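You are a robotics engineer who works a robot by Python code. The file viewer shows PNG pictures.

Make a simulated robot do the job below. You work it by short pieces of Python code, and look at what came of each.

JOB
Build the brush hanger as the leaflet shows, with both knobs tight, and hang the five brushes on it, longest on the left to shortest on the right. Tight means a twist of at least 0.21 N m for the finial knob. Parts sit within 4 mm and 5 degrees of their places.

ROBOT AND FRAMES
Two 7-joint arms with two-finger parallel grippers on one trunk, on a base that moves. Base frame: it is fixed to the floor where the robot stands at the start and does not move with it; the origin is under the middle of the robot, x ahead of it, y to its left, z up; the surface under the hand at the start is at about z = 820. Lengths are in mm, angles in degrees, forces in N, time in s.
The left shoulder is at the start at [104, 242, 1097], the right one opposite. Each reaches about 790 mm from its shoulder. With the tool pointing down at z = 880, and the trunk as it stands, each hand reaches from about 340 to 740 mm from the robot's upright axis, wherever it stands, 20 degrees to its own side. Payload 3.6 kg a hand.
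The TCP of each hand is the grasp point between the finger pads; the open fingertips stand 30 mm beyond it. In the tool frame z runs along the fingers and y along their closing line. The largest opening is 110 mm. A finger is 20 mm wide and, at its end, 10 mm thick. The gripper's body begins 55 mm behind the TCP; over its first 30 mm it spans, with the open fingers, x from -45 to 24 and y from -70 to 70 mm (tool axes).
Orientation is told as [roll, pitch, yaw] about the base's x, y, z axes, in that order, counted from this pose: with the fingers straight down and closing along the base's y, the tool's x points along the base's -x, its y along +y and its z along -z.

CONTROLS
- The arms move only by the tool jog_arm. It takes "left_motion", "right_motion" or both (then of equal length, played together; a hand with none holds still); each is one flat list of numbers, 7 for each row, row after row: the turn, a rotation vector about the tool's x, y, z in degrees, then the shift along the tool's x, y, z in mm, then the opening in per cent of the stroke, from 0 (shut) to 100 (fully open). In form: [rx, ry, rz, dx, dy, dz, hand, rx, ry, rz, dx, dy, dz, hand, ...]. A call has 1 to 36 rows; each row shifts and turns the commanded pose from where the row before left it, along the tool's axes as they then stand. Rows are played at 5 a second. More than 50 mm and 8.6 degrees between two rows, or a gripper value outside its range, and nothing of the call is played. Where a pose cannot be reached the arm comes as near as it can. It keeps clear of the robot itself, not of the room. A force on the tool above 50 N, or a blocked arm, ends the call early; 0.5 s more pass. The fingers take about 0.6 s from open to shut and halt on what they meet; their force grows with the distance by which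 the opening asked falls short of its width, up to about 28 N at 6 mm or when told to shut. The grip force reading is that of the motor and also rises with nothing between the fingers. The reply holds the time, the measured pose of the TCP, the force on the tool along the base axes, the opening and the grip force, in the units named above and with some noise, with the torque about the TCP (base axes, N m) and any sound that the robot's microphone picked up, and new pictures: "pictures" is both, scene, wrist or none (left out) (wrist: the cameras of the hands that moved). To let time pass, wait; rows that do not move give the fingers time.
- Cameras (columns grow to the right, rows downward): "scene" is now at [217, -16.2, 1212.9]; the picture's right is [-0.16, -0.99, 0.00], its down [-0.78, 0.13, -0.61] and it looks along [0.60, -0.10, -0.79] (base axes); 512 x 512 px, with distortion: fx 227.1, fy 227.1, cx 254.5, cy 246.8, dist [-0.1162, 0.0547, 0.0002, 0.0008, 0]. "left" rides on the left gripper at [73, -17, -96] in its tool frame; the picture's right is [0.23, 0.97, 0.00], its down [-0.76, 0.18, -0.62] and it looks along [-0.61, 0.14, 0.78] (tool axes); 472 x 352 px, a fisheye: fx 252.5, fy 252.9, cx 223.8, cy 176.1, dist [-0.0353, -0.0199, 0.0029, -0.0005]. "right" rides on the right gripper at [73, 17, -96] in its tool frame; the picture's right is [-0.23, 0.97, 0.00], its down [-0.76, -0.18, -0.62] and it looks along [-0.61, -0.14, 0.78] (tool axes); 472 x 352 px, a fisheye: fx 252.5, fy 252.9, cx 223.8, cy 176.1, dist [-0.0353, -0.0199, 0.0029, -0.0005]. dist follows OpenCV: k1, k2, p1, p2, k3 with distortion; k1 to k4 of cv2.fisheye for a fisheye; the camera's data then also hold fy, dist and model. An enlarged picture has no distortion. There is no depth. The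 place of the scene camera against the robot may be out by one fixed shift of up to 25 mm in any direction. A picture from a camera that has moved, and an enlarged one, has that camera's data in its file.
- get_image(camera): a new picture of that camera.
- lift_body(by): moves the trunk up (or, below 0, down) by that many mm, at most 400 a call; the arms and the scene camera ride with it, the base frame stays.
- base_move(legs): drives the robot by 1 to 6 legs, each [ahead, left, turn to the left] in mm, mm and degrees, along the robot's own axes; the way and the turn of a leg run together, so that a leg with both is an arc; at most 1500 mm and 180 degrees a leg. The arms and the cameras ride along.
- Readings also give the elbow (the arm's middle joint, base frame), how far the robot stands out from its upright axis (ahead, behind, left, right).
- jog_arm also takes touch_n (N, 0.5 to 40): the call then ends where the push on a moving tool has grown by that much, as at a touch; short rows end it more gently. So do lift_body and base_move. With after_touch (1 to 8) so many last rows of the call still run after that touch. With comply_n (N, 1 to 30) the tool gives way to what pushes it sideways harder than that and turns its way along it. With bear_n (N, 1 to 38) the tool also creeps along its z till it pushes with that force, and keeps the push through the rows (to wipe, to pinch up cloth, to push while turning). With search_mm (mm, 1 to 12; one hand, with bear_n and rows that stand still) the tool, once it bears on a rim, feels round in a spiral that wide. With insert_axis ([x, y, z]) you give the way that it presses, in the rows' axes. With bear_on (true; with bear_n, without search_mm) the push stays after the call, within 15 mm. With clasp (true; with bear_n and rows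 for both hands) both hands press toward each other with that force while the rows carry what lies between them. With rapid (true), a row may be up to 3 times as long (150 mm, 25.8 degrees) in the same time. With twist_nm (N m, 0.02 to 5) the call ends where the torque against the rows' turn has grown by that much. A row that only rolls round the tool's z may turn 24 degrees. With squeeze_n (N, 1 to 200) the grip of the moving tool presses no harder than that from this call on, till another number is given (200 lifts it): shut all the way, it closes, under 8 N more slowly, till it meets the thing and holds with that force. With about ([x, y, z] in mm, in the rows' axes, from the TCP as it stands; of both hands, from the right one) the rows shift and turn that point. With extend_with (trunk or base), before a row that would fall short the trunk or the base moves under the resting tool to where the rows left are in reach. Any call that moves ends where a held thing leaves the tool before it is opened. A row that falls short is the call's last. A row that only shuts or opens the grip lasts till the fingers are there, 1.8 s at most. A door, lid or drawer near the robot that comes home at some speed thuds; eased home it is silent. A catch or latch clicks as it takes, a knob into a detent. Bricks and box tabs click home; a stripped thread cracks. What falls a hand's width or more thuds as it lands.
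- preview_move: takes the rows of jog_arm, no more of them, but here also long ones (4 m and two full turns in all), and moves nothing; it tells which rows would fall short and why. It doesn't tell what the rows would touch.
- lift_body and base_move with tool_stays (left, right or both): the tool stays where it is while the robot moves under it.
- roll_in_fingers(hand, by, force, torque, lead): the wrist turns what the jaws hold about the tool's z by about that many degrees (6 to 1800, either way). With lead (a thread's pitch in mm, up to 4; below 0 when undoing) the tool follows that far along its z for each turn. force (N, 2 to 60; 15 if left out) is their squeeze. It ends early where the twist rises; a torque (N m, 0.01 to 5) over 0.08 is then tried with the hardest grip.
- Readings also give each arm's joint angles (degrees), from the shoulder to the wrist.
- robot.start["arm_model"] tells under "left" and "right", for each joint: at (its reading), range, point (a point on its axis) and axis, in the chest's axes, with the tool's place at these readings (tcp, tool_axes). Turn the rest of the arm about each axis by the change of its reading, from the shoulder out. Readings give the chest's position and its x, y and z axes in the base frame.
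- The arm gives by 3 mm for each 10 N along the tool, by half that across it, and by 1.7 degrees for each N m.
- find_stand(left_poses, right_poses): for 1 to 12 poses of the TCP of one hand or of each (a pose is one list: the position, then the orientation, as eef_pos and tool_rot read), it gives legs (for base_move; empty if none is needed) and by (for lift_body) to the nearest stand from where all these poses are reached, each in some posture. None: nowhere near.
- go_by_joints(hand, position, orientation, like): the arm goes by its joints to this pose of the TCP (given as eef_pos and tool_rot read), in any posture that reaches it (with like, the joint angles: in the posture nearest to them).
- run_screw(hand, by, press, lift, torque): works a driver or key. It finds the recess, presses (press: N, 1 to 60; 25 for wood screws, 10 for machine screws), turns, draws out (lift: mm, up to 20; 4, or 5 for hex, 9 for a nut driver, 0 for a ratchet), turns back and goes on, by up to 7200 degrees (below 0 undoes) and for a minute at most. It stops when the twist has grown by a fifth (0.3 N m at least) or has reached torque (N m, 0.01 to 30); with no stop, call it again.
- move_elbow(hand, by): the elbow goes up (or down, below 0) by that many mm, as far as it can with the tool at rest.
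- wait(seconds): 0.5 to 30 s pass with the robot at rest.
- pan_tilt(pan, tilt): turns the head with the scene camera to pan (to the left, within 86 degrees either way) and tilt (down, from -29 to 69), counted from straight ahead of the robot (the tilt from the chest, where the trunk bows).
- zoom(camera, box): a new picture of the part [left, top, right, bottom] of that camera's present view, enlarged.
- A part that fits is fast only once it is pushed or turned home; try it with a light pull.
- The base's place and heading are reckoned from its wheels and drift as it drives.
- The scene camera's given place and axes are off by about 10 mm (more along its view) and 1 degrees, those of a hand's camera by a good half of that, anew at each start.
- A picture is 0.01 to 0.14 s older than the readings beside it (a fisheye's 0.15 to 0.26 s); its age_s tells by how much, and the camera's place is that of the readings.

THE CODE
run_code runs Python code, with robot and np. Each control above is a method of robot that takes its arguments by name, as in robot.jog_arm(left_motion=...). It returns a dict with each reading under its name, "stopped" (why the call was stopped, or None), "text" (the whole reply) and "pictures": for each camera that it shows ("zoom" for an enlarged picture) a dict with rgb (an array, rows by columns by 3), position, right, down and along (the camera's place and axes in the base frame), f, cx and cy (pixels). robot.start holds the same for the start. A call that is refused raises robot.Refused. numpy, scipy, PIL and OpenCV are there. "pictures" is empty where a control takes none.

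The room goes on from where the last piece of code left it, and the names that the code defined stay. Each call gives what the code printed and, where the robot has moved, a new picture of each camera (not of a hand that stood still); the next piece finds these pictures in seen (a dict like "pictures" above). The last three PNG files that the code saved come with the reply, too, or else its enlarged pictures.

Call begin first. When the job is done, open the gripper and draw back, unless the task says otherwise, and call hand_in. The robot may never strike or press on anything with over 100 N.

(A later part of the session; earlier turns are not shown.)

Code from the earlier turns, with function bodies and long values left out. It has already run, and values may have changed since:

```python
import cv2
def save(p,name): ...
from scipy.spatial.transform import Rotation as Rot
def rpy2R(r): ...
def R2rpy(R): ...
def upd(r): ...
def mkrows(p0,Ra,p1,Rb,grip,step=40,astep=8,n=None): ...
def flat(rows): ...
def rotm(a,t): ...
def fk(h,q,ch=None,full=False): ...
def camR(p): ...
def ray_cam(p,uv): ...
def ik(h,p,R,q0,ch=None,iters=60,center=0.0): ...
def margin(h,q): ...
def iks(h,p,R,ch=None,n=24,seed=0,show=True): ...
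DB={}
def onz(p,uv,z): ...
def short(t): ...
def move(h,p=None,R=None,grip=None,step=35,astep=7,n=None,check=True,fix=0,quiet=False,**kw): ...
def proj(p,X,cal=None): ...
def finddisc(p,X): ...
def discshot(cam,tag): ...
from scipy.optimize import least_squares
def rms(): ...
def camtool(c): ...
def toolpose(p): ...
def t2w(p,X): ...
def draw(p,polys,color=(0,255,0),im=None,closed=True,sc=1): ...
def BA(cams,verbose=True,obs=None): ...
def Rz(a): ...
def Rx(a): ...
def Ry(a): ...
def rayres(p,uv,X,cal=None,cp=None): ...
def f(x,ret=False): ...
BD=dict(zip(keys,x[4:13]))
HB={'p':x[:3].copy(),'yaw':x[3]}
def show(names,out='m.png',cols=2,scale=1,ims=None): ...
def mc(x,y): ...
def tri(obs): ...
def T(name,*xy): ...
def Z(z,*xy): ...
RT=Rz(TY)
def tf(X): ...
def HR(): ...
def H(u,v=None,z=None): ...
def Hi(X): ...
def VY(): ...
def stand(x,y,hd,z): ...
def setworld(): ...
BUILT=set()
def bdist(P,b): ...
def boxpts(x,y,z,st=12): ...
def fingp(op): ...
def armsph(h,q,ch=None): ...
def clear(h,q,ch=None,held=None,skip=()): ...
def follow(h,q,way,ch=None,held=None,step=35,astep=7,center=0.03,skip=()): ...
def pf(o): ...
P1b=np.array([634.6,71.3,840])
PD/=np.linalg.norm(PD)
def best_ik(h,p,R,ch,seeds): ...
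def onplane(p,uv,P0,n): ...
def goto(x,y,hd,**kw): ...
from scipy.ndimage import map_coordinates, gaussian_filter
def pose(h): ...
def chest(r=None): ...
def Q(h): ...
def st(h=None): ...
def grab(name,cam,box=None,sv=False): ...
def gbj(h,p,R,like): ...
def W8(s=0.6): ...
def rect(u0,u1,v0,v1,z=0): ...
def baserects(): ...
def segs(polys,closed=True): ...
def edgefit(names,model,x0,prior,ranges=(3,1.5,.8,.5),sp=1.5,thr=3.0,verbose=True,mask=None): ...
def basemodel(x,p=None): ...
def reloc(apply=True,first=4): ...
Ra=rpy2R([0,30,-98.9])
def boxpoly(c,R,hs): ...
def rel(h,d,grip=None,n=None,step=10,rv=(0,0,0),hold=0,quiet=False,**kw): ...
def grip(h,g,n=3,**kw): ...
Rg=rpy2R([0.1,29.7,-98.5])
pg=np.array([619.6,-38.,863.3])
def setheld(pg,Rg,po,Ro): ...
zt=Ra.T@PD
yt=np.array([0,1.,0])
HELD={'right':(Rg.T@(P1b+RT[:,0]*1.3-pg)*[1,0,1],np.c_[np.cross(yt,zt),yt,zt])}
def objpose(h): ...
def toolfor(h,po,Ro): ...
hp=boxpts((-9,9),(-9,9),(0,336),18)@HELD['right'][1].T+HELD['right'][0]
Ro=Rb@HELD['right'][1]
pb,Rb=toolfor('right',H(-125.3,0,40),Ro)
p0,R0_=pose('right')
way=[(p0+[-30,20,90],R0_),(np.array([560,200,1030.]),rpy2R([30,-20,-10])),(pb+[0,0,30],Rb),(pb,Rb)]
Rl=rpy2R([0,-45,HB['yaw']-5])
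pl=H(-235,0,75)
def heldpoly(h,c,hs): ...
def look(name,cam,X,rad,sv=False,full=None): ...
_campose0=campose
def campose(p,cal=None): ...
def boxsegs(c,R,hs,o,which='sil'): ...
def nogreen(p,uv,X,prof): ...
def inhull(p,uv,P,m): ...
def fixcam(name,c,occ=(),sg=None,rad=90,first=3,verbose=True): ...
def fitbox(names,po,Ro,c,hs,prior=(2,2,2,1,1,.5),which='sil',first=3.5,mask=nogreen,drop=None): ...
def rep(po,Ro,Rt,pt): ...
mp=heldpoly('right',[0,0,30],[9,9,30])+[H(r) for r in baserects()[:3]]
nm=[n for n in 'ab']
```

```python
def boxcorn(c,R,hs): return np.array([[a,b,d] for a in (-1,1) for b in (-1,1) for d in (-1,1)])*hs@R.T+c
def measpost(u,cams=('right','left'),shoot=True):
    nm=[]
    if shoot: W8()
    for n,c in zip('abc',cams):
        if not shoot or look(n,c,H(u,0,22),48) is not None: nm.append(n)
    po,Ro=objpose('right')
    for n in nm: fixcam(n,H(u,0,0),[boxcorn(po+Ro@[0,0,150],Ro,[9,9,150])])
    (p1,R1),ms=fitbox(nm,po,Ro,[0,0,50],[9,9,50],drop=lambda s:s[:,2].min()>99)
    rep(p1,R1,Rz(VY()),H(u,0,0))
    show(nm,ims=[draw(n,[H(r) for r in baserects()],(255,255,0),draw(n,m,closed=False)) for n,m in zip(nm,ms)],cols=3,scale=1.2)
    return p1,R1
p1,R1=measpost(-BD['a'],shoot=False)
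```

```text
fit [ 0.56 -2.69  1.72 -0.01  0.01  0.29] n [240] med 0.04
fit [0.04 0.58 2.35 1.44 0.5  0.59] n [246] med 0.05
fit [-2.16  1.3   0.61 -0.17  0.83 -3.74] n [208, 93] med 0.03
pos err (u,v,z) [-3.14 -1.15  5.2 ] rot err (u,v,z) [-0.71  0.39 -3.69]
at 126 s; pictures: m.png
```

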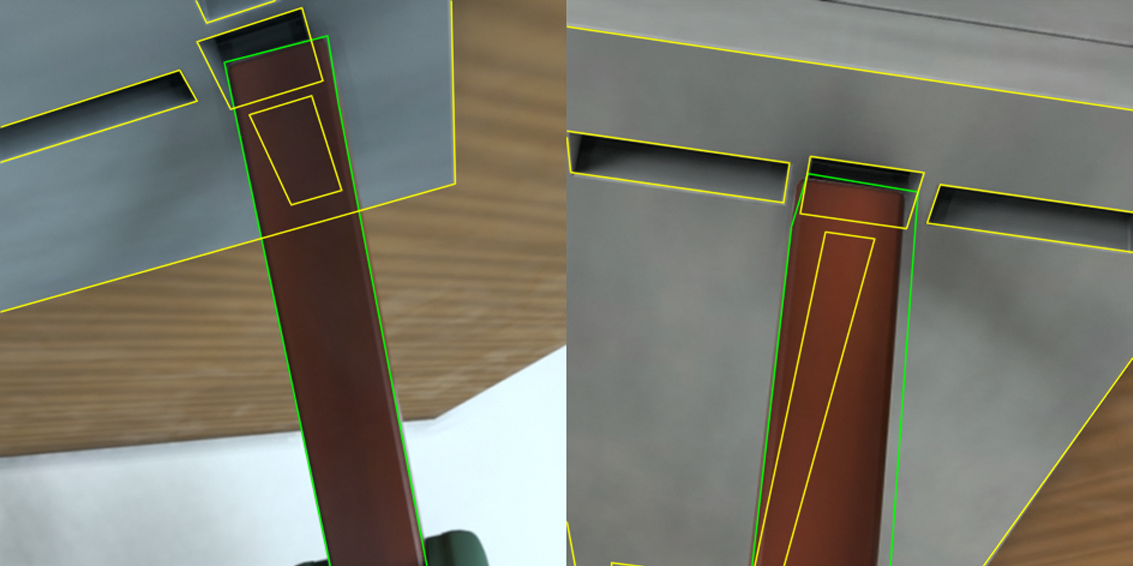

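```python
def chroma(g):
    s=g.sum(2,keepdims=True)+20; c=(g+20/3)/s
    return np.dstack([(c[...,0]-c[...,1])*400,(c[...,0]-c[...,2])*100,g.mean(2)*0.15])
def edgefit(names,model,x0,prior,ranges=(3,1.5,.8,.5),sp=1.5,thr=3.0,verbose=True,mask=None,feat=None,xs=None):
    x0=np.array(x0,float); x=x0.copy() if xs is None else np.array(xs,float); ps=[DB[n] for n in names]
    G=[gaussian_filter(p['rgb'].astype(float),(0.8,0.8,0)) for p in ps]
    Fs=[feat(g) for g in G] if feat else G
    for it,rg in enumerate(ranges):
        data=[]
        for p,g,Ft in zip(ps,G,Fs):
            Sg=model(x,p); o,Rc=campose(p); idx=[];ts=[]
            for i,(A,B) in enumerate(Sg):
                Ln=np.linalg.norm(B-A); n=max(2,int(Ln/sp)); m=min(.25,1.5/Ln); idx+=[i]*n; ts+=list(np.linspace(m,1-m,n))
            idx=np.array(idx);ts=np.array(ts)[:,None]; X=Sg[idx,0]*(1-ts)+Sg[idx,1]*ts
            uv=proj(p,X); tg=proj(p,X+(Sg[idx,1]-Sg[idx,0])*1e-3)-uv; tg/=np.linalg.norm(tg,axis=1)[:,None]+1e-12; nr=np.c_[-tg[:,1],tg[:,0]]
            dep=(X-o)@Rc[:,2]; ppm=p['f']/np.maximum(dep,20); K=int(max(4,np.ceil(rg*np.median(ppm)*2)))
            ok=(uv[:,0]>4)&(uv[:,0]<g.shape[1]-5)&(uv[:,1]>4)&(uv[:,1]<g.shape[0]-5)&(dep>20)
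            off=np.arange(-K-1,K+2)*0.5
            def samp(g):
                prof=0
                for dt in (-1.5,0,1.5):
                    P=uv[:,None]+nr[:,None]*off[None,:,None]+tg[:,None]*dt
                    prof=prof+np.stack([map_coordinates(g[...,c],[P[...,1],P[...,0]],order=1,mode='nearest') for c in range(3)],-1)/3
                return prof
            rgbp=samp(g); prof=samp(Ft) if feat else rgbp
            gr=np.linalg.norm(prof[:,2:]-prof[:,:-2],axis=2)/1.732; sc=gr*np.exp(-0.5*(off[1:-1]/(K*0.5))**2)
            pk=np.zeros_like(gr,bool); pk[:,1:-1]=(gr[:,1:-1]>=gr[:,:-2])&(gr[:,1:-1]>=gr[:,2:])&(gr[:,1:-1]>thr)
            j=np.clip((sc*pk).argmax(1),1,gr.shape[1]-2); ii=np.arange(len(j)); ok&=pk[ii,j]
            if mask is not None: ok&=mask(p,uv,X,rgbp)
            a,b,c=gr[ii,j-1],gr[ii,j],gr[ii,j+1]; d=off[1:-1][j]+0.25*(a-c)/(a-2*b+c-1e-9)
            data.append((p,idx[ok],ts[ok],(uv+nr*d[:,None])[ok],nr[ok],ppm[ok]))
        sg=max(0.15,rg/3)
        def raw(x):
            r=[]
            for p,idx,ts,tgt,nr,ppm in data:
                if len(idx)==0: continue
                Sg=model(x,p); X=Sg[idx,0]*(1-ts)+Sg[idx,1]*ts
                r.append(np.sum((proj(p,X)-tgt)*nr,1)/ppm)
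            return np.concatenate(r)
        def f(x):
            r=raw(x)/sg; return np.r_[np.sign(r)*np.sqrt(np.log1p(r*r))*(0.4*sg/0.15)**.5,(x-x0)/prior]
        s=least_squares(f,x,x_scale=prior); x=s.x
    rr=raw(x)
    if verbose: print('fit',x,'n',[len(d[1]) for d in data],'med %.2f'%np.median(np.abs(rr)))
    return x
def fixcam(name,c,occ=(),sg=None,rad=90,first=3,verbose=True):
    p=DB[name]; p.pop('fix',None); c=np.array(c,float)
    Sg=H(segs(baserects())) if sg is None else sg
    out=[]
    for A,B in Sg:
        n=max(1,int(np.linalg.norm(B-A)/30))
        for i in range(n):
            a,b=A+(B-A)*i/n,A+(B-A)*(i+1)/n
            if np.linalg.norm((a+b)/2-c)<rad: out.append([a,b])
    Sg=np.array(out)-c
    def model(x,p=None): return Sg@Rot.from_rotvec(np.radians(x[3:])).as_matrix().T+c+x[:3]
    ppm=p['f']/np.linalg.norm(campose(p)[0]-c)
    def mask(p,uv,X,prof):
        ok=nogreen(p,uv,X,prof)
        for P in occ: ok&=~inhull(p,uv,P,3*ppm)
        return ok
    x=edgefit([name],model,np.zeros(6),np.array([1.5,1.5,1,.1,.1,.15]),ranges=(first,first*.6,1,.6),mask=mask,verbose=verbose,sp=1.0)
    p['fix']=(c,x); return x
def fitbox(names,po,Ro,c,hs,prior=(3,3,3,1,1,.2),which='sil',first=5,mask=nogreen,drop=None,feat=chroma):
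    c=np.array(c,float); Sg={id(DB[n]):boxsegs(po+Ro@c,Ro,hs,campose(DB[n])[0],which)+c for n in names}
    if drop: Sg={k:np.array([s for s in v if not drop(s)]) for k,v in Sg.items()}
    def PR(x): return po+x[:3],Rot.from_rotvec(np.radians(x[3:])).as_matrix()@Ro
    def model(x,p): a,b=PR(x); return Sg[id(p)]@b.T+a
    x=edgefit(names,model,np.zeros(6),np.array(prior,float),ranges=(first,first*.6,1.5,.8),mask=mask,sp=1.0,feat=feat,thr=2)
    return PR(x),[model(x,DB[n]) for n in names]
p1,R1=measpost(-BD['a'],shoot=False)
```

```text
fit [ 0.69 -2.54  1.6  -0.02 -0.03  0.19] n [239] med 0.05
fit [ 2.21 -2.32  0.28  0.27  0.1   0.37] n [257] med 0.06
fit [-2.97  0.63  1.62  0.55  0.67  0.51] n [122, 142] med 0.15
pos err (u,v,z) [-2.9  -2.17  6.2 ] rot err (u,v,z) [-0.26  0.98  0.55]
at 126 s; pictures: m.png
```

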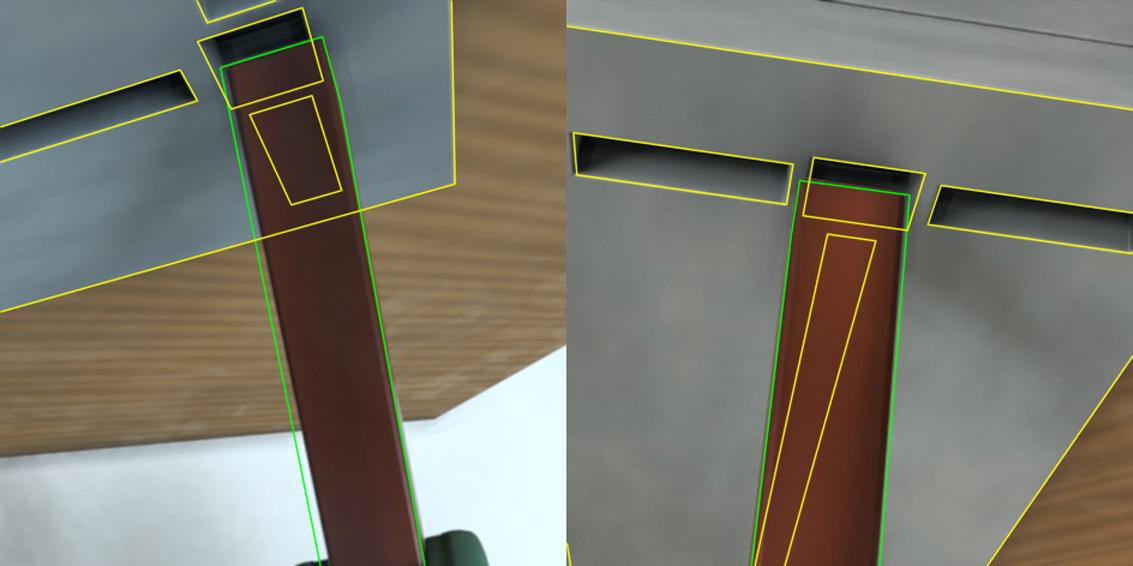

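```python
def fitbox(names,po,Ro,c,hs,prior=(3,3,3,1,1,.2),which='sil',first=5,mask=nogreen,drop=None,feat=chroma):
    c=np.array(c,float); Sg={id(DB[n]):boxsegs(po+Ro@c,Ro,hs,campose(DB[n])[0],which)+c for n in names}
    if drop: Sg={k:np.array([s for s in v if not drop(s)]) for k,v in Sg.items()}
    def PR(x): return po+x[:3],Rot.from_rotvec(np.radians(x[3:])).as_matrix()@Ro
    def model(x,p): a,b=PR(x); return Sg[id(p)]@b.T+a
    x=edgefit(names,model,np.zeros(6),np.array(prior,float),ranges=(first,first*.6),mask=mask,sp=1.0,feat=feat,thr=2,verbose=False)
    x=edgefit(names,model,np.zeros(6),np.array(prior,float),ranges=(2.5,1.5,.8),mask=mask,sp=1.0,thr=2,xs=x)
    return PR(x),[model(x,DB[n]) for n in names]
p1,R1=measpost(-BD['a'],shoot=False)
e=Hi(p1)-[-BD['a'],0,3]
rel('right',-HR()@e,n=2,hold=1)
p1,R1=measpost(-BD['a'])
```

```text
fit [ 0.69 -2.54  1.6  -0.02 -0.03  0.19] n [239] med 0.05
fit [ 2.21 -2.32  0.28  0.27  0.1   0.37] n [257] med 0.06
fit [-2.98  0.34  1.22  0.2   0.28  0.25] n [189, 156] med 0.21
pos err (u,v,z) [-2.65 -2.31  5.81] rot err (u,v,z) [-0.07  0.49  0.29]
right [561.7 406.3 962.4] rot [  0.4 -60.1  26. ] F [0.2, 0.3, -0.4] M [-0.03, 0.01, -0.01] open 17.2 gf 28.5 q [  72    5  -99  108   36 -104  124]
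fit [-0.01 -2.62  1.85  0.01 -0.03  0.22] n [225] med 0.06
fit [ 1.42 -1.88  0.94  0.23  0.06  0.47] n [292] med 0.09
fit [-1.6   1.13  1.38 -0.61 -0.03 -0.26] n [189, 172] med 0.26
pos err (u,v,z) [-0.64  0.14  2.76] rot err (u,v,z) [-0.14 -0.38 -0.21]
at 127 s; pictures: scene, right, m.png
```

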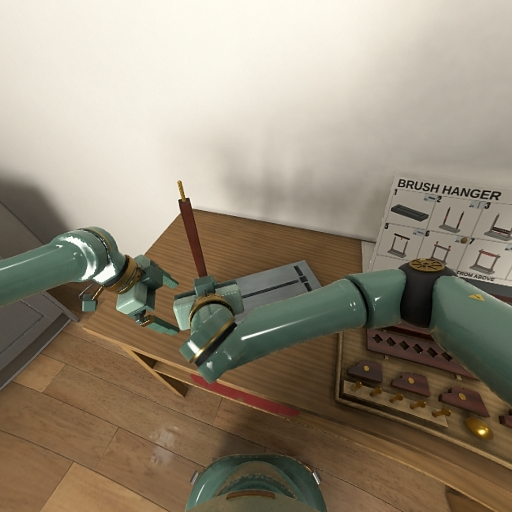

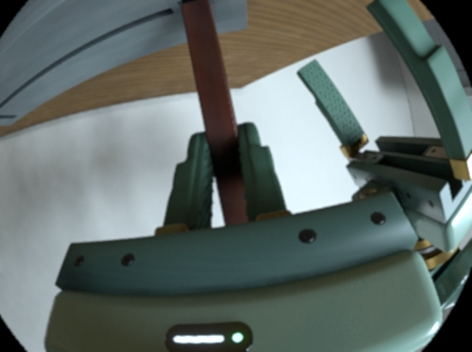

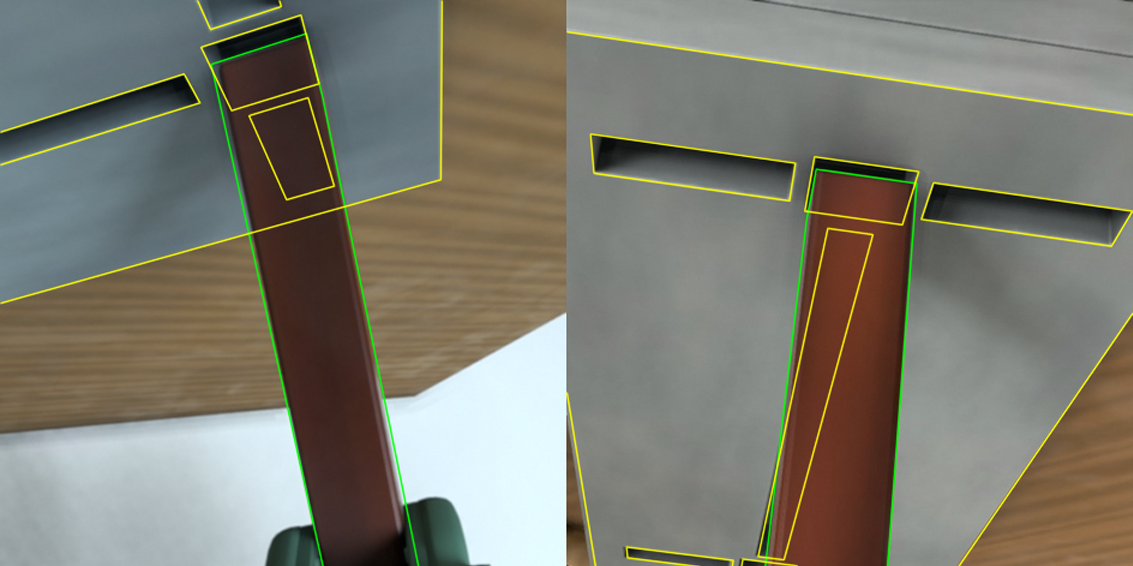

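```python
def hrel(h,d,**kw): return rel(h,HR()@np.array(d,float),**kw)
hrel('right',[0.3,0,0],n=1,quiet=True)
z0=pose('right')[0][2]
r=hrel('right',[0,0,-12],step=1.5,touch_n=5); print(z0-pose('right')[0][2])
if not r['stopped']:
    r=hrel('right',[0,0,-22],step=2,touch_n=6); print(z0-pose('right')[0][2])
r=W8(); print(r['right_mean force'])
look('a','right',H(-125.3,0,22),48); look('b','left',H(-125.3,0,22),48); show(['a','b'])
```

```text
right [562.1 405.6 958.3] rot [  0.1 -60.1  26.2] F [0.2, -0.7, 2.2] M [-0.08, -0.04, -0.01] open 17.2 gf 27.9 q [  72    6 -100  108   35 -104  124]
STOPPED: stopped in row 6 (right hand): the force on the tool changed by as much as was asked; the commanded pose now lies on the row's line, as far along as the tool got
4.2000000000000455
[0.37, -0.4, 1.83]
at 130 s; pictures: scene, right, m.png
```

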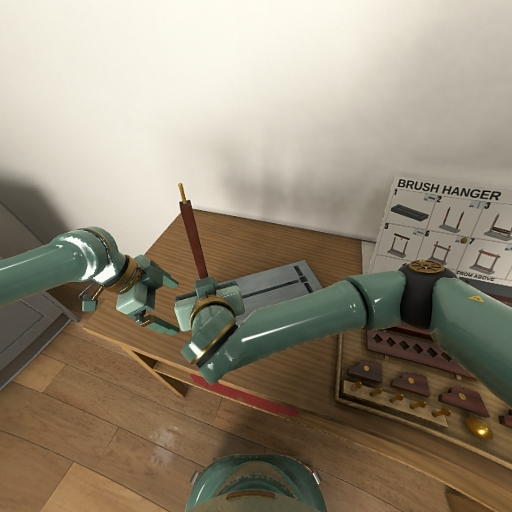

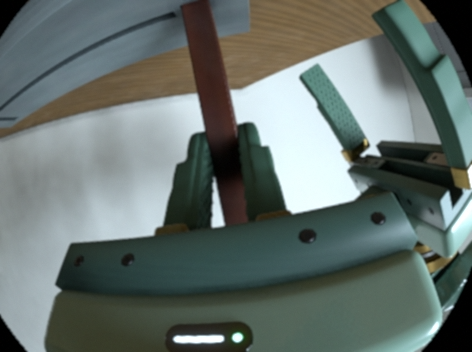

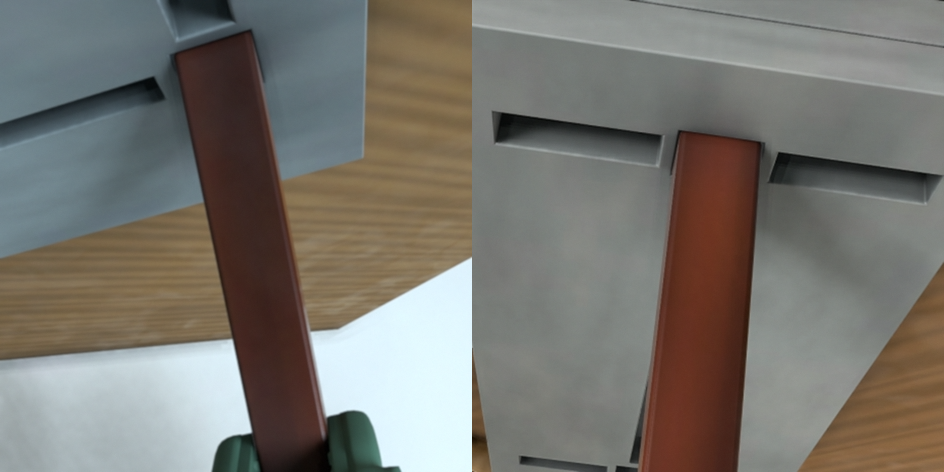

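```python
look('a','right',H(-125.3,-4,2),18); look('b','left',H(-128,0,2),18); show(['a','b'],scale=1.3)
```

```text
at 130 s; pictures: m.png
```

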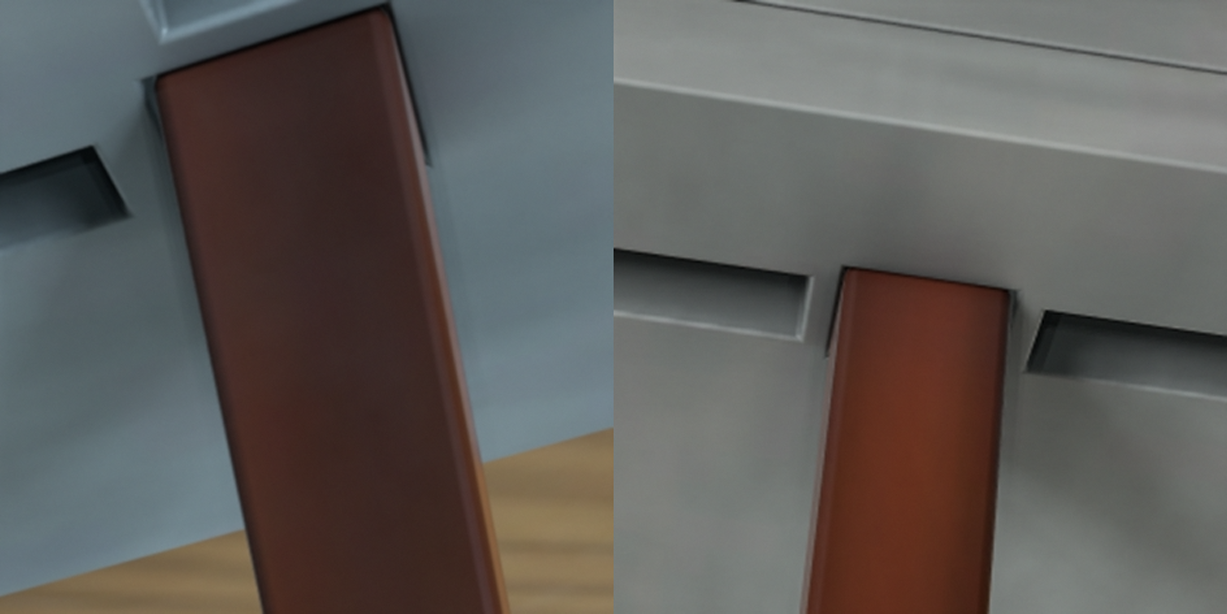

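```python
hrel('right',[0,0,1.5],n=1,quiet=True); hrel('right',[0.5,0.4,0],n=1,quiet=True)
z0=pose('right')[0][2]
r=hrel('right',[0,0,-10],step=1,touch_n=5); print(z0-pose('right')[0][2])
if not r['stopped']:
    r=hrel('right',[0,0,-22],step=2,touch_n=6); print(z0-pose('right')[0][2])
r=W8(); print(r['right_mean force'])
look('a','right',H(-125.3,-4,2),18); look('b','left',H(-128,0,2),18); show(['a','b'])
```

```text
right [561.9 404.5 949.4] rot [  0.2 -60.   26.2] F [-0.2, 0.0, -0.4] M [-0.02, -0.02, -0.01] open 17.2 gf 27.8 q [  71    6 -100  107   34 -102  124]
11.0
right [562.2 405.6 935.3] rot [ -0.  -60.2  26.2] F [0.2, -0.2, 1.9] M [-0.02, -0.1, 0.02] open 17.2 gf 27.7 q [  70    5 -101  105   31 -101  124]
STOPPED: stopped in row 10 (right hand): the force on the tool changed by as much as was asked; the commanded pose now lies on the row's line, as far along as the tool got
25.100000000000023
[0.64, -0.34, 2.09]
at 136 s; pictures: scene, right, m.png
```

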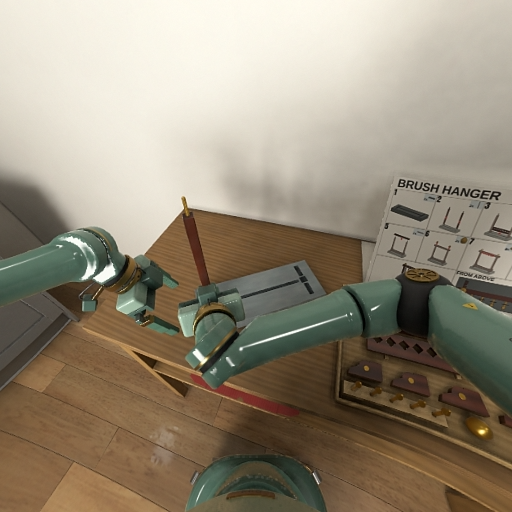

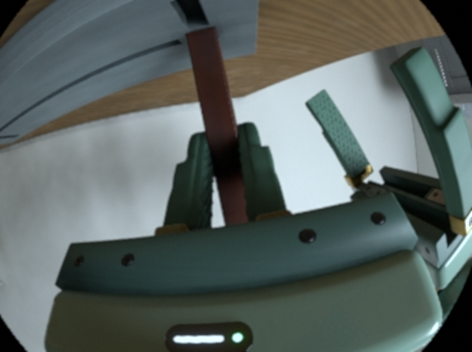

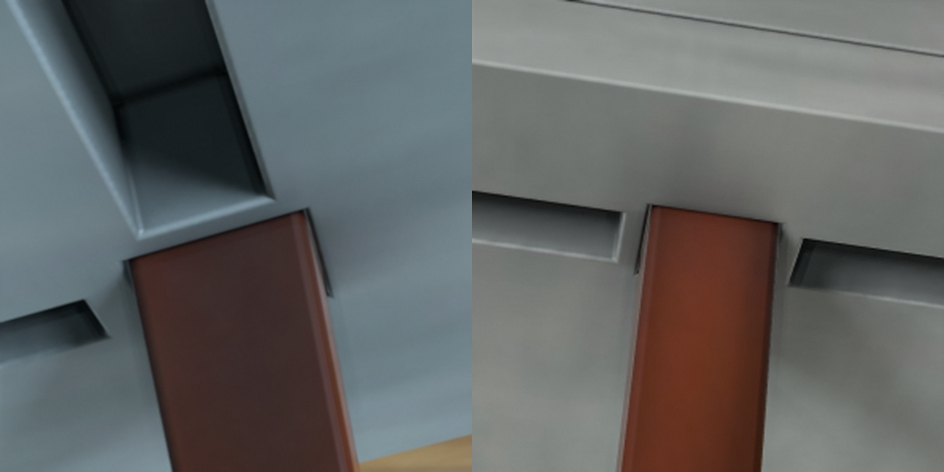

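```python
r=hrel('right',[0,0,-5],step=0.7,touch_n=10); 
r=W8(); print(r['right_mean force']); st('right')
hrel('right',[0,0,0.7],n=1)
grip('right',45)
p0,R0_=pose('right'); move('right',p0-R0_[:,2]*90,R0_,step=15)
BUILT.add('L'); setworld()
move('left',H(-330,-30,200),rpy2R([0,-25,-50]))
```

```text
right [562.4 405.8 935.3] rot [  0.1 -60.3  26.2] F [-0.3, 0.2, 1.6] M [0.01, -0.08, 0.01] open 17.2 gf 28.4 q [  70    6 -101  105   31 -101  124]
STOPPED: stopped in row 8 (right hand): the force on the tool changed by as much as was asked; the commanded pose now lies on the row's line, as far along as the tool got
[0.26, -0.4, 2.35]
right [562.5 405.9 935.3] rot [  0.1 -60.2  26.2] F [0.3, -0.6, 1.9] M [-0.01, -0.12, -0.03] open 17.2 gf 28.1 q [  70    6 -101  105   31 -101  124]
right [562.5 405.9 935.3] rot [  0.1 -60.2  26.2] F [0.8, -0.3, 2.3] M [-0.01, -0.09, -0.02] open 17.2 gf 28.2 q [  70    6 -101  105   31 -101  124]
right [564.1 405.7 935.2] rot [  0.4 -59.7  25.9] F [-0.4, 0.2, -0.5] M [-0.01, 0.03, -0.01] open 49.2 gf 0.1 q [  70    6 -101  105   31 -100  123]
Traceback (most recent call last):
  File "code45", line 6, in <module>
    p0,R0_=pose('right'); move('right',p0-R0_[:,2]*90,R0_,step=15)
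                          ~~~~^^^^^^^^^^^^^^^^^^^^^^^^^^^^^^^^^^^^
  File "code12", line 10, in move
    if short(t): raise RuntimeError(t)
                 ^^^^^^^^^^^^^^^^^^^^^
RuntimeError: right hand would fall short: row 5, 6 (row 5: the arm would meet the robot's body; short by 10.0 mm and 0.0 degrees; the last pose is in reach with the trunk moved by 100.0 mm; with extend_with the robot looks for a place from which the rows are in reach)
at 141 s; pictures: scene, right
```

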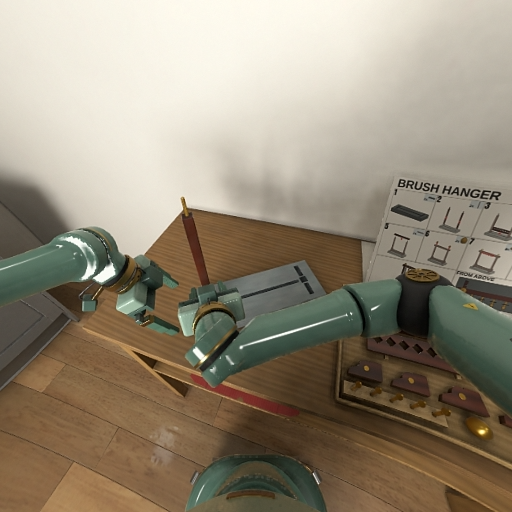

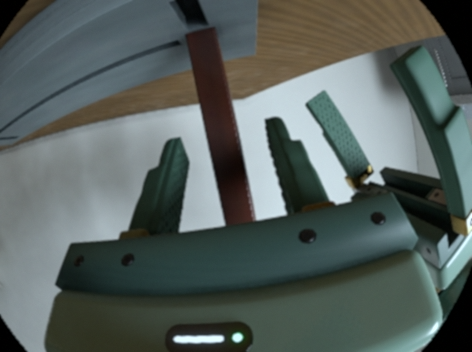

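```python
BUILT.add('L'); setworld()
p0,R0_=pose('right'); move('right',p0-R0_[:,2]*42,R0_,step=15)
move('left',H(-330,-30,200),rpy2R([0,-25,-50]))
P2b=np.array([672,65,840.])+RT[:,0]*1.3; PD2=np.array([627-672,-233-65,0.]); PD2/=np.linalg.norm(PD2); y2=np.degrees(np.arctan2(PD2[1],PD2[0])); print(y2)
Ra=rpy2R([0,30,y2]); g=P2b+PD2*100; tcp=g-Ra[:,2]*23
p0,R0_=pose('right')
way=[(p0+HR()@[90,0,20],R0_),(np.array([570,150,1000.]),rpy2R([30,-20,-10])),(tcp+[-20,0,110],Ra),(tcp+[0,0,32],Ra)]
pf(follow('right',Q('right'),way))
for p_,R_ in way: move('right',p_,R_,grip=24)
W8(); look('a','right',g,35); look('b','scene',g,45)
mp=boxpoly(P2b+PD2*150,Rz(y2),[150,9,9])+[[g]]
show(['a','b'],ims=[draw('a',mp),draw('b',mp)]); print(tf(toolpose(DB['a'])[0]),tf(tcp))
```

```text
right [529.6 388.6 958.9] rot [  0.3 -59.8  26.1] F [-0.7, -0.7, 0.4] M [-0.01, -0.02, 0.01] open 49.2 gf 0.1 q [  67    7  -98  115   35 -112  125]
left [ 461.3  585.8 1050.2] rot [  0.  -25.2 -50. ] F [0.3, -0.5, 0.0] M [-0.02, -0.03, -0.01] open 109.8 gf 0.0 q [ 71  84 -62 133 117 -81  13]
-98.58716832791882
    q [  72.   24.  -97.  125.   34. -103.  120.] marg 19 err 0.0 dq 6 clear 72.9 hand-postL
    q [ 74.  61. -80. 135.  76. -72. 111.] marg 8 err 0.0 dq 8 clear 85.2 hand-postL
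    q [ 74.  76. -78.  99. 130. -74. 142.] marg 10 err 0.0 dq 4 clear 79.6 hand-leaf
    q [ 67.  68. -80.  87. 127. -66. 131.] marg 34 err 0.0 dq 4 clear 23.5 hand-leaf
right [570.2 309.  977.9] rot [  0.4 -59.7  26. ] F [0.2, 0.2, 1.0] M [0.03, 0.01, -0.01] open 26.5 gf 0.1 q [  73   24  -99  126   34 -103  122]
right [569.4 149.5 998.9] rot [ 30.  -20.3 -10. ] F [0.1, 0.1, -0.5] M [-0.04, 0.0, -0.01] open 26.5 gf 0.1 q [ 79  62 -84 136  74 -70 111]
right [634.9 -45.3 968.5] rot [ -0.1  30.2 -99. ] F [-0.2, 0.3, 0.0] M [0.01, -0.06, 0.02] open 26.5 gf 0.1 q [ 80  76 -85  98 130 -72 140]
right [656.1 -45.5 891.5] rot [ -0.3  29.8 -98.8] F [-0.4, -0.3, -0.6] M [-0.04, -0.02, -0.03] open 26.5 gf 0.0 q [ 71  68 -86  87 129 -64 130]
[654.64  60.59 891.24] [655.35  61.25 859.92]
at 151 s; pictures: scene, right, left, m.png
```

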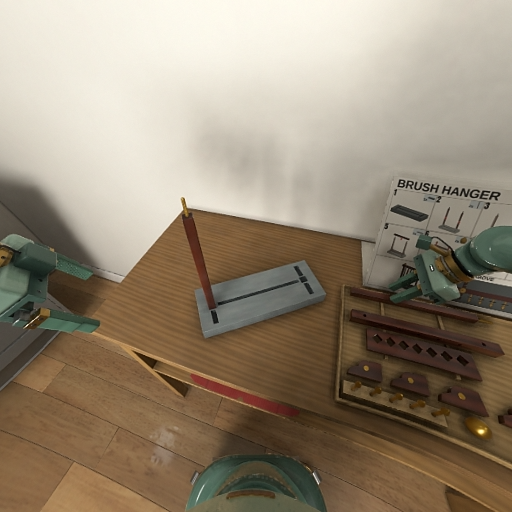

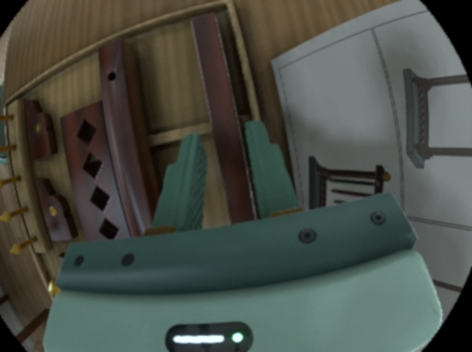

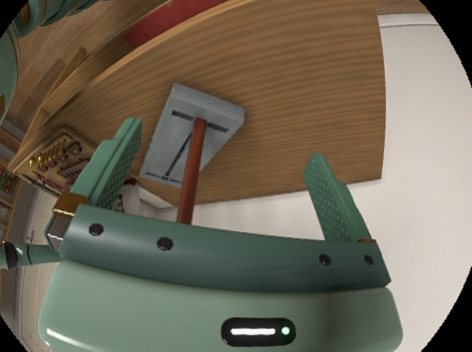

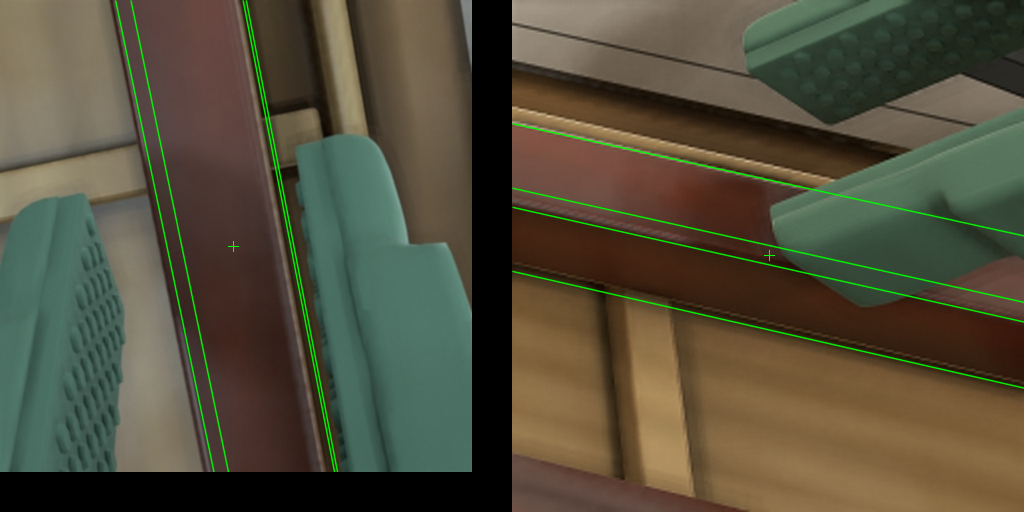

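```python
rel('right',-RT[:,0]*0.8,grip=21,n=3)
r=rel('right',[0,0,863.5-891.3],touch_n=3,step=4)
if not r['stopped']:
    r=grip('right',0); pg,Rg=pose('right')
    rel('right',[0,0,8],n=2); r=rel('right',[-15,0,60],step=10)
```

```text
right [656.5 -46.2 891.1] rot [ -0.2  30.  -98.7] F [-0.6, 0.5, -0.2] M [0.02, 0.01, -0.03] open 23.3 gf 0.1 q [ 72  69 -86  87 128 -64 130]
right [656.9 -46.6 866. ] rot [ -0.1  30.  -98.7] F [0.1, 0.1, 1.7] M [-0.03, -0.03, -0.02] open 23.2 gf 0.0 q [ 68  67 -86  84 128 -62 126]
STOPPED: stopped in row 7 (right hand): the force on the tool changed by as much as was asked; the commanded pose now lies on the row's line, as far along as the tool got
at 154 s; pictures: scene, right
```

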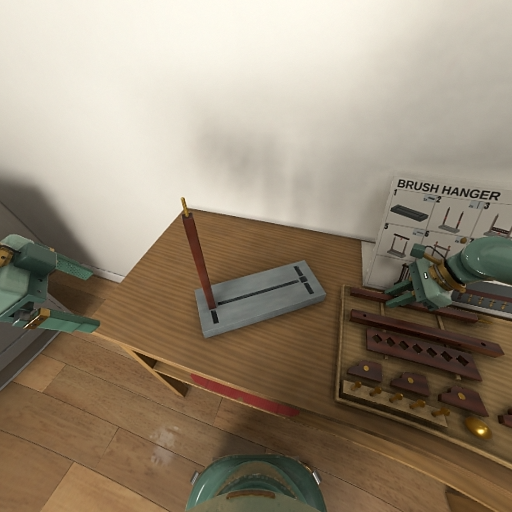

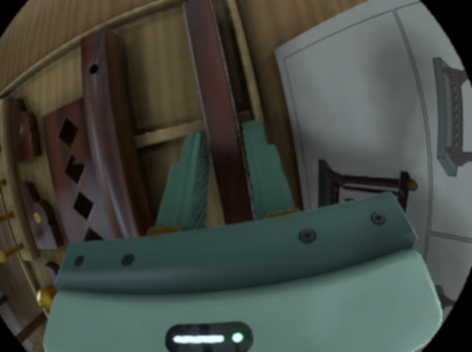

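```python
W8(); look('a','right',g,30); look('b','scene',g+[20,-40,20],80); show(['a','b'],scale=1.2); print(tf(toolpose(DB['a'])[0]))
```

```text
[654.78  60.69 866.25]
at 155 s; pictures: scene, m.png
```

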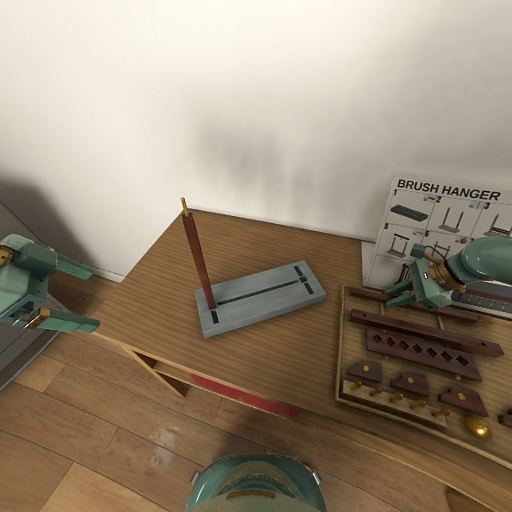

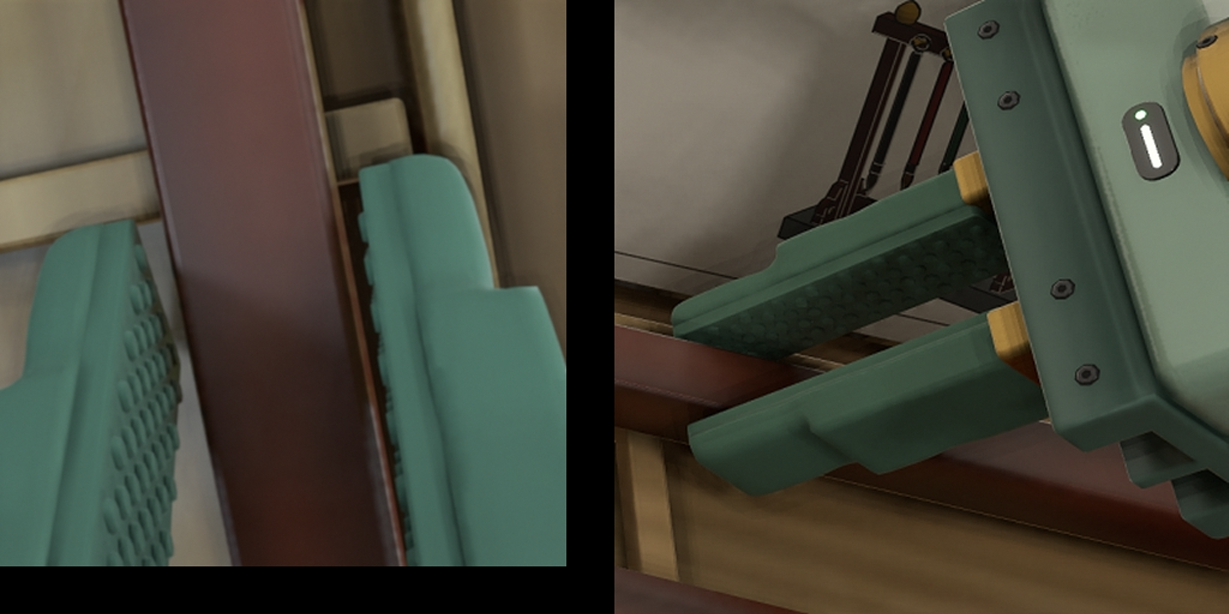

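```python
rel('right',[0,0,1.5],n=1,quiet=True); rel('right',-RT[:,0]*1.6,n=1)
r=rel('right',[0,0,-4.5],touch_n=3,step=1)
r=grip('right',0); pg,Rg=pose('right')
if 15<r['right_opening']<19:
    rel('right',[0,0,8],n=2); r=rel('right',[-15,0,60],step=10)
```

```text
right [654.8 -45.5 867.2] rot [ -0.2  29.9 -98.7] F [-0.4, 0.4, 0.1] M [0.02, -0.02, 0.01] open 23.1 gf 0.1 q [ 68  67 -86  85 128 -62 127]
right [655.1 -45.3 866.6] rot [ -0.1  30.  -98.7] F [-0.4, -0.1, 2.3] M [0.01, -0.03, 0.05] open 23.0 gf 0.1 q [ 68  67 -86  84 128 -61 127]
STOPPED: stopped in row 5 (right hand): the force on the tool changed by as much as was asked; the commanded pose now lies on the row's line, as far along as the tool got
right [654.6 -45.3 866.8] rot [ -0.1  30.  -98.7] F [0.5, 0.9, 2.8] M [-0.23, 0.0, 0.03] open 17.1 gf 28.1 q [ 68  67 -86  85 128 -61 126]
right [654.7 -44.6 874.2] rot [ -0.2  29.9 -98.9] F [-0.6, 0.1, -1.2] M [0.04, 0.01, 0.04] open 17.1 gf 27.7 q [ 69  68 -86  86 128 -62 128]
right [640.2 -45.8 934.1] rot [  0.1  29.9 -98.3] F [-0.3, 0.5, -0.9] M [0.06, -0.02, -0.01] open 17.1 gf 27.9 q [ 74  74 -84  95 128 -69 136]
at 161 s; pictures: scene, right
```

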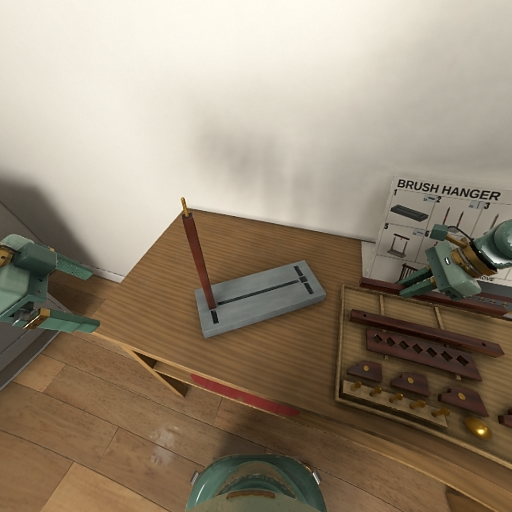

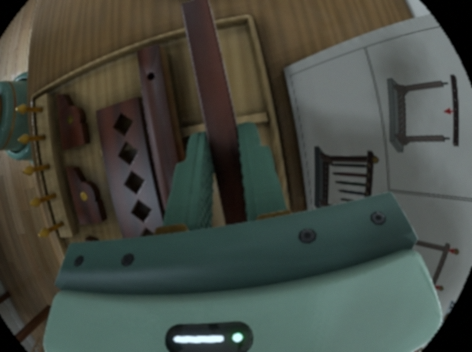

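```python
zt=Ra.T@PD2; HELD['right']=(Rg.T@(P2b-pg)*[1,0,1]+zt*1.5,np.c_[np.cross(yt,zt),yt,zt]); print(HELD['right'][0])
hp=boxpts((-9,9),(-9,9),(0,336),18)@HELD['right'][1].T+HELD['right'][0]
pb,Rb=toolfor('right',H(125.3,0,30),Rz(VY()))
p0,R0_=pose('right')
way=[(p0+[-40,20,70],R0_),(np.array([610,120,1020.]),rpy2R([30,-20,-10])),(pb+[0,0,30],Rb),(pb,Rb)]
o=follow('right',Q('right'),way,held=hp); pf(o)
for p_,R_ in way: move('right',p_,R_,step=25,astep=6)
rel('right',[0,0,-23],touch_n=3)
p1,R1=measpost(BD['a'],cams=('right','scene'))
```

```text
[82.   -0.   78.29]
    q [ 81.  81. -82. 110. 129. -75. 150.] marg 22 err 0.0 dq 6 clear 67.5 held-tray
    q [ 78.  65. -78. 128.  85. -68.  97.] marg 16 err 0.0 dq 4 clear 73.7 held-leaf
    q [ 70.  51. -81. 126.  34. -71.  91.] marg 15 err 0.0 dq 7 clear 55.4 held-base
    q [ 67.  50. -82. 123.  28. -68.  92.] marg 21 err 0.0 dq 6 clear 30.0 held-base
right [ 599.2  -24.8 1005.1] rot [  0.   29.9 -98.4] F [-0.1, 0.9, -0.8] M [0.05, 0.02, 0.02] open 17.1 gf 27.9 q [ 80  81 -81 110 129 -75 150]
right [ 611.7  120.3 1019.6] rot [ 30.3 -19.9 -10.5] F [-1.3, 0.5, -0.7] M [0.04, 0.05, 0.01] open 17.1 gf 28.2 q [ 78  65 -78 127  85 -68  97]
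right [ 666.1  179.9 1019.9] rot [ -0.5 -60.1  27.1] F [-0.1, -0.7, -1.4] M [-0.07, 0.02, -0.02] open 17.1 gf 28.0 q [ 72  51 -83 126  34 -71  92]
right [668.2 180.7 992.6] rot [ -0.4 -60.   26.5] F [0.6, -0.6, -0.9] M [-0.01, 0.0, 0.01] open 17.1 gf 28.2 q [ 68  50 -84 124  28 -69  93]
right [668.8 180.3 968.9] rot [ -0.3 -60.1  26.4] F [0.4, 0.3, -0.3] M [-0.05, 0.06, 0.01] open 17.1 gf 28.1 q [ 65  50 -84 122  24 -66  93]
fit [-0.47 -2.62  0.91  0.01 -0.15  0.3 ] n [193] med 0.03
fit [-1.15  0.79  1.36  0.11 -0.14  0.16] n [290] med 0.08
fit [-1.41  0.7  -1.08  0.06  0.23 -0.28] n [128, 118] med 0.10
pos err (u,v,z) [-0.23 -1.01  6.42] rot err (u,v,z) [-0.18  0.01 -0.44]
at 171 s; pictures: scene, right, m.png
```

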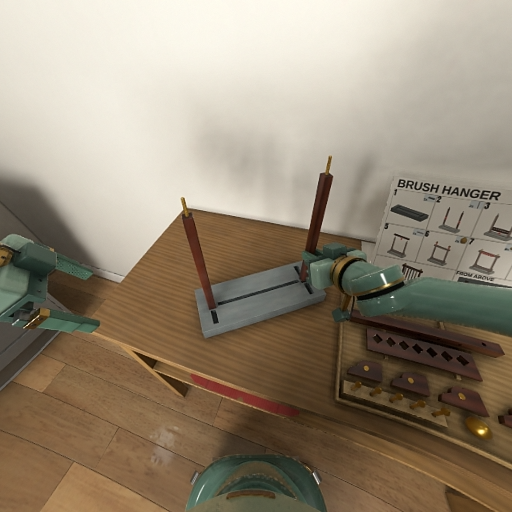

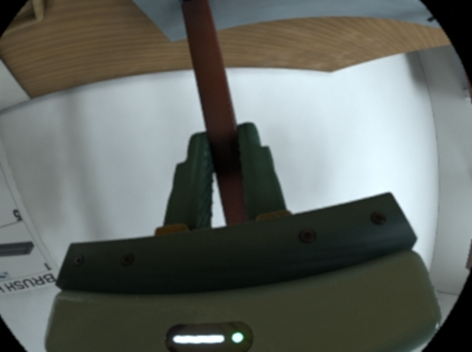

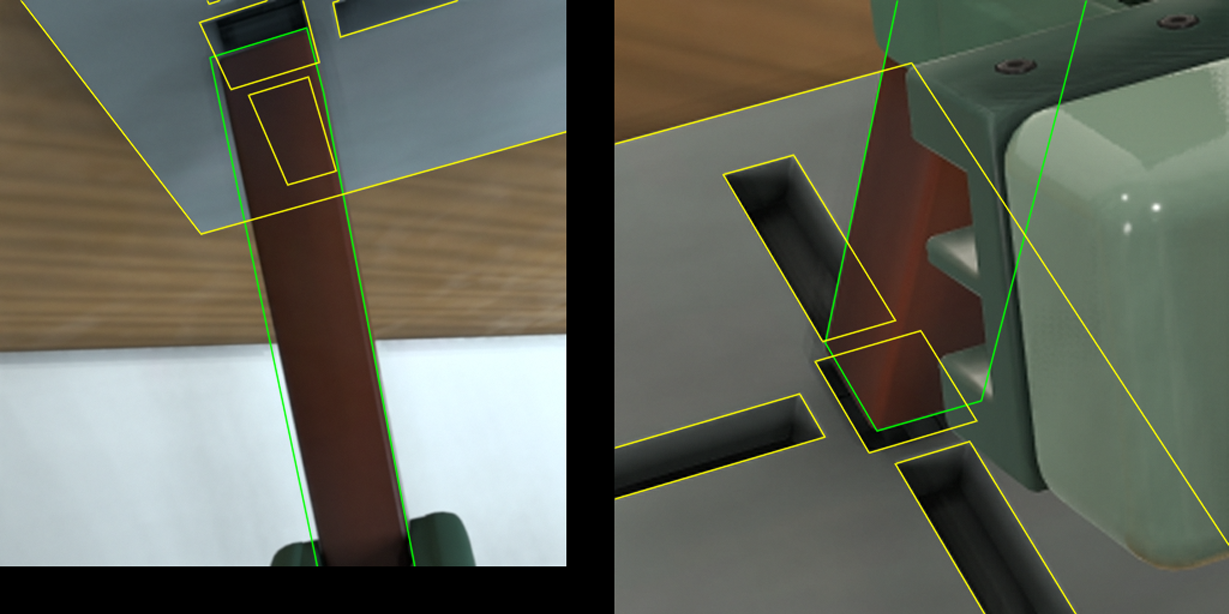

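```python
def measpost(u,cams=('right','left'),shoot=True,rad=48):
    nm=[]
    if shoot: W8()
    for n,c in zip('abc',cams):
        if not shoot or look(n,c,H(u,0,rad*.4),rad) is not None: nm.append(n)
    po,Ro=objpose('right')
    for n in nm: fixcam(n,H(u,0,0),[boxcorn(po+Ro@[0,0,150],Ro,[9,9,150])])
    (p1,R1),ms=fitbox(nm,po,Ro,[0,0,50],[8.6,8.6,50],drop=lambda s:s[:,2].min()>99)
    rep(p1,R1,Rz(VY()),H(u,0,0))
    show(nm,ims=[draw(n,[H(r) for r in baserects()],(255,255,0),draw(n,m,closed=False)) for n,m in zip(nm,ms)],cols=3,scale=1.2)
    return p1,R1
hrel('right',[0.6,1.0,-4.4],n=2,hold=1)
p1,R1=measpost(BD['a'],cams=('right','scene'),rad=36)
```

```text
right [668.7 179.  963.6] rot [ -0.3 -59.9  26.3] F [-0.4, -0.2, -1.3] M [-0.01, -0.01, 0.02] open 17.1 gf 28.0 q [ 65  49 -85 121  23 -66  93]
fit [-0.92 -3.81  0.76 -0.05 -0.11  0.35] n [163] med 0.03
fit [-0.93  0.82  1.04  0.08 -0.12  0.18] n [274] med 0.07
fit [-1.54  2.63 -0.46  0.04  0.36 -0.84] n [178, 120] med 0.16
pos err (u,v,z) [-0.86 -0.28  2.2 ] rot err (u,v,z) [-0.41  0.05 -0.89]
at 172 s; pictures: scene, right, m.png
```

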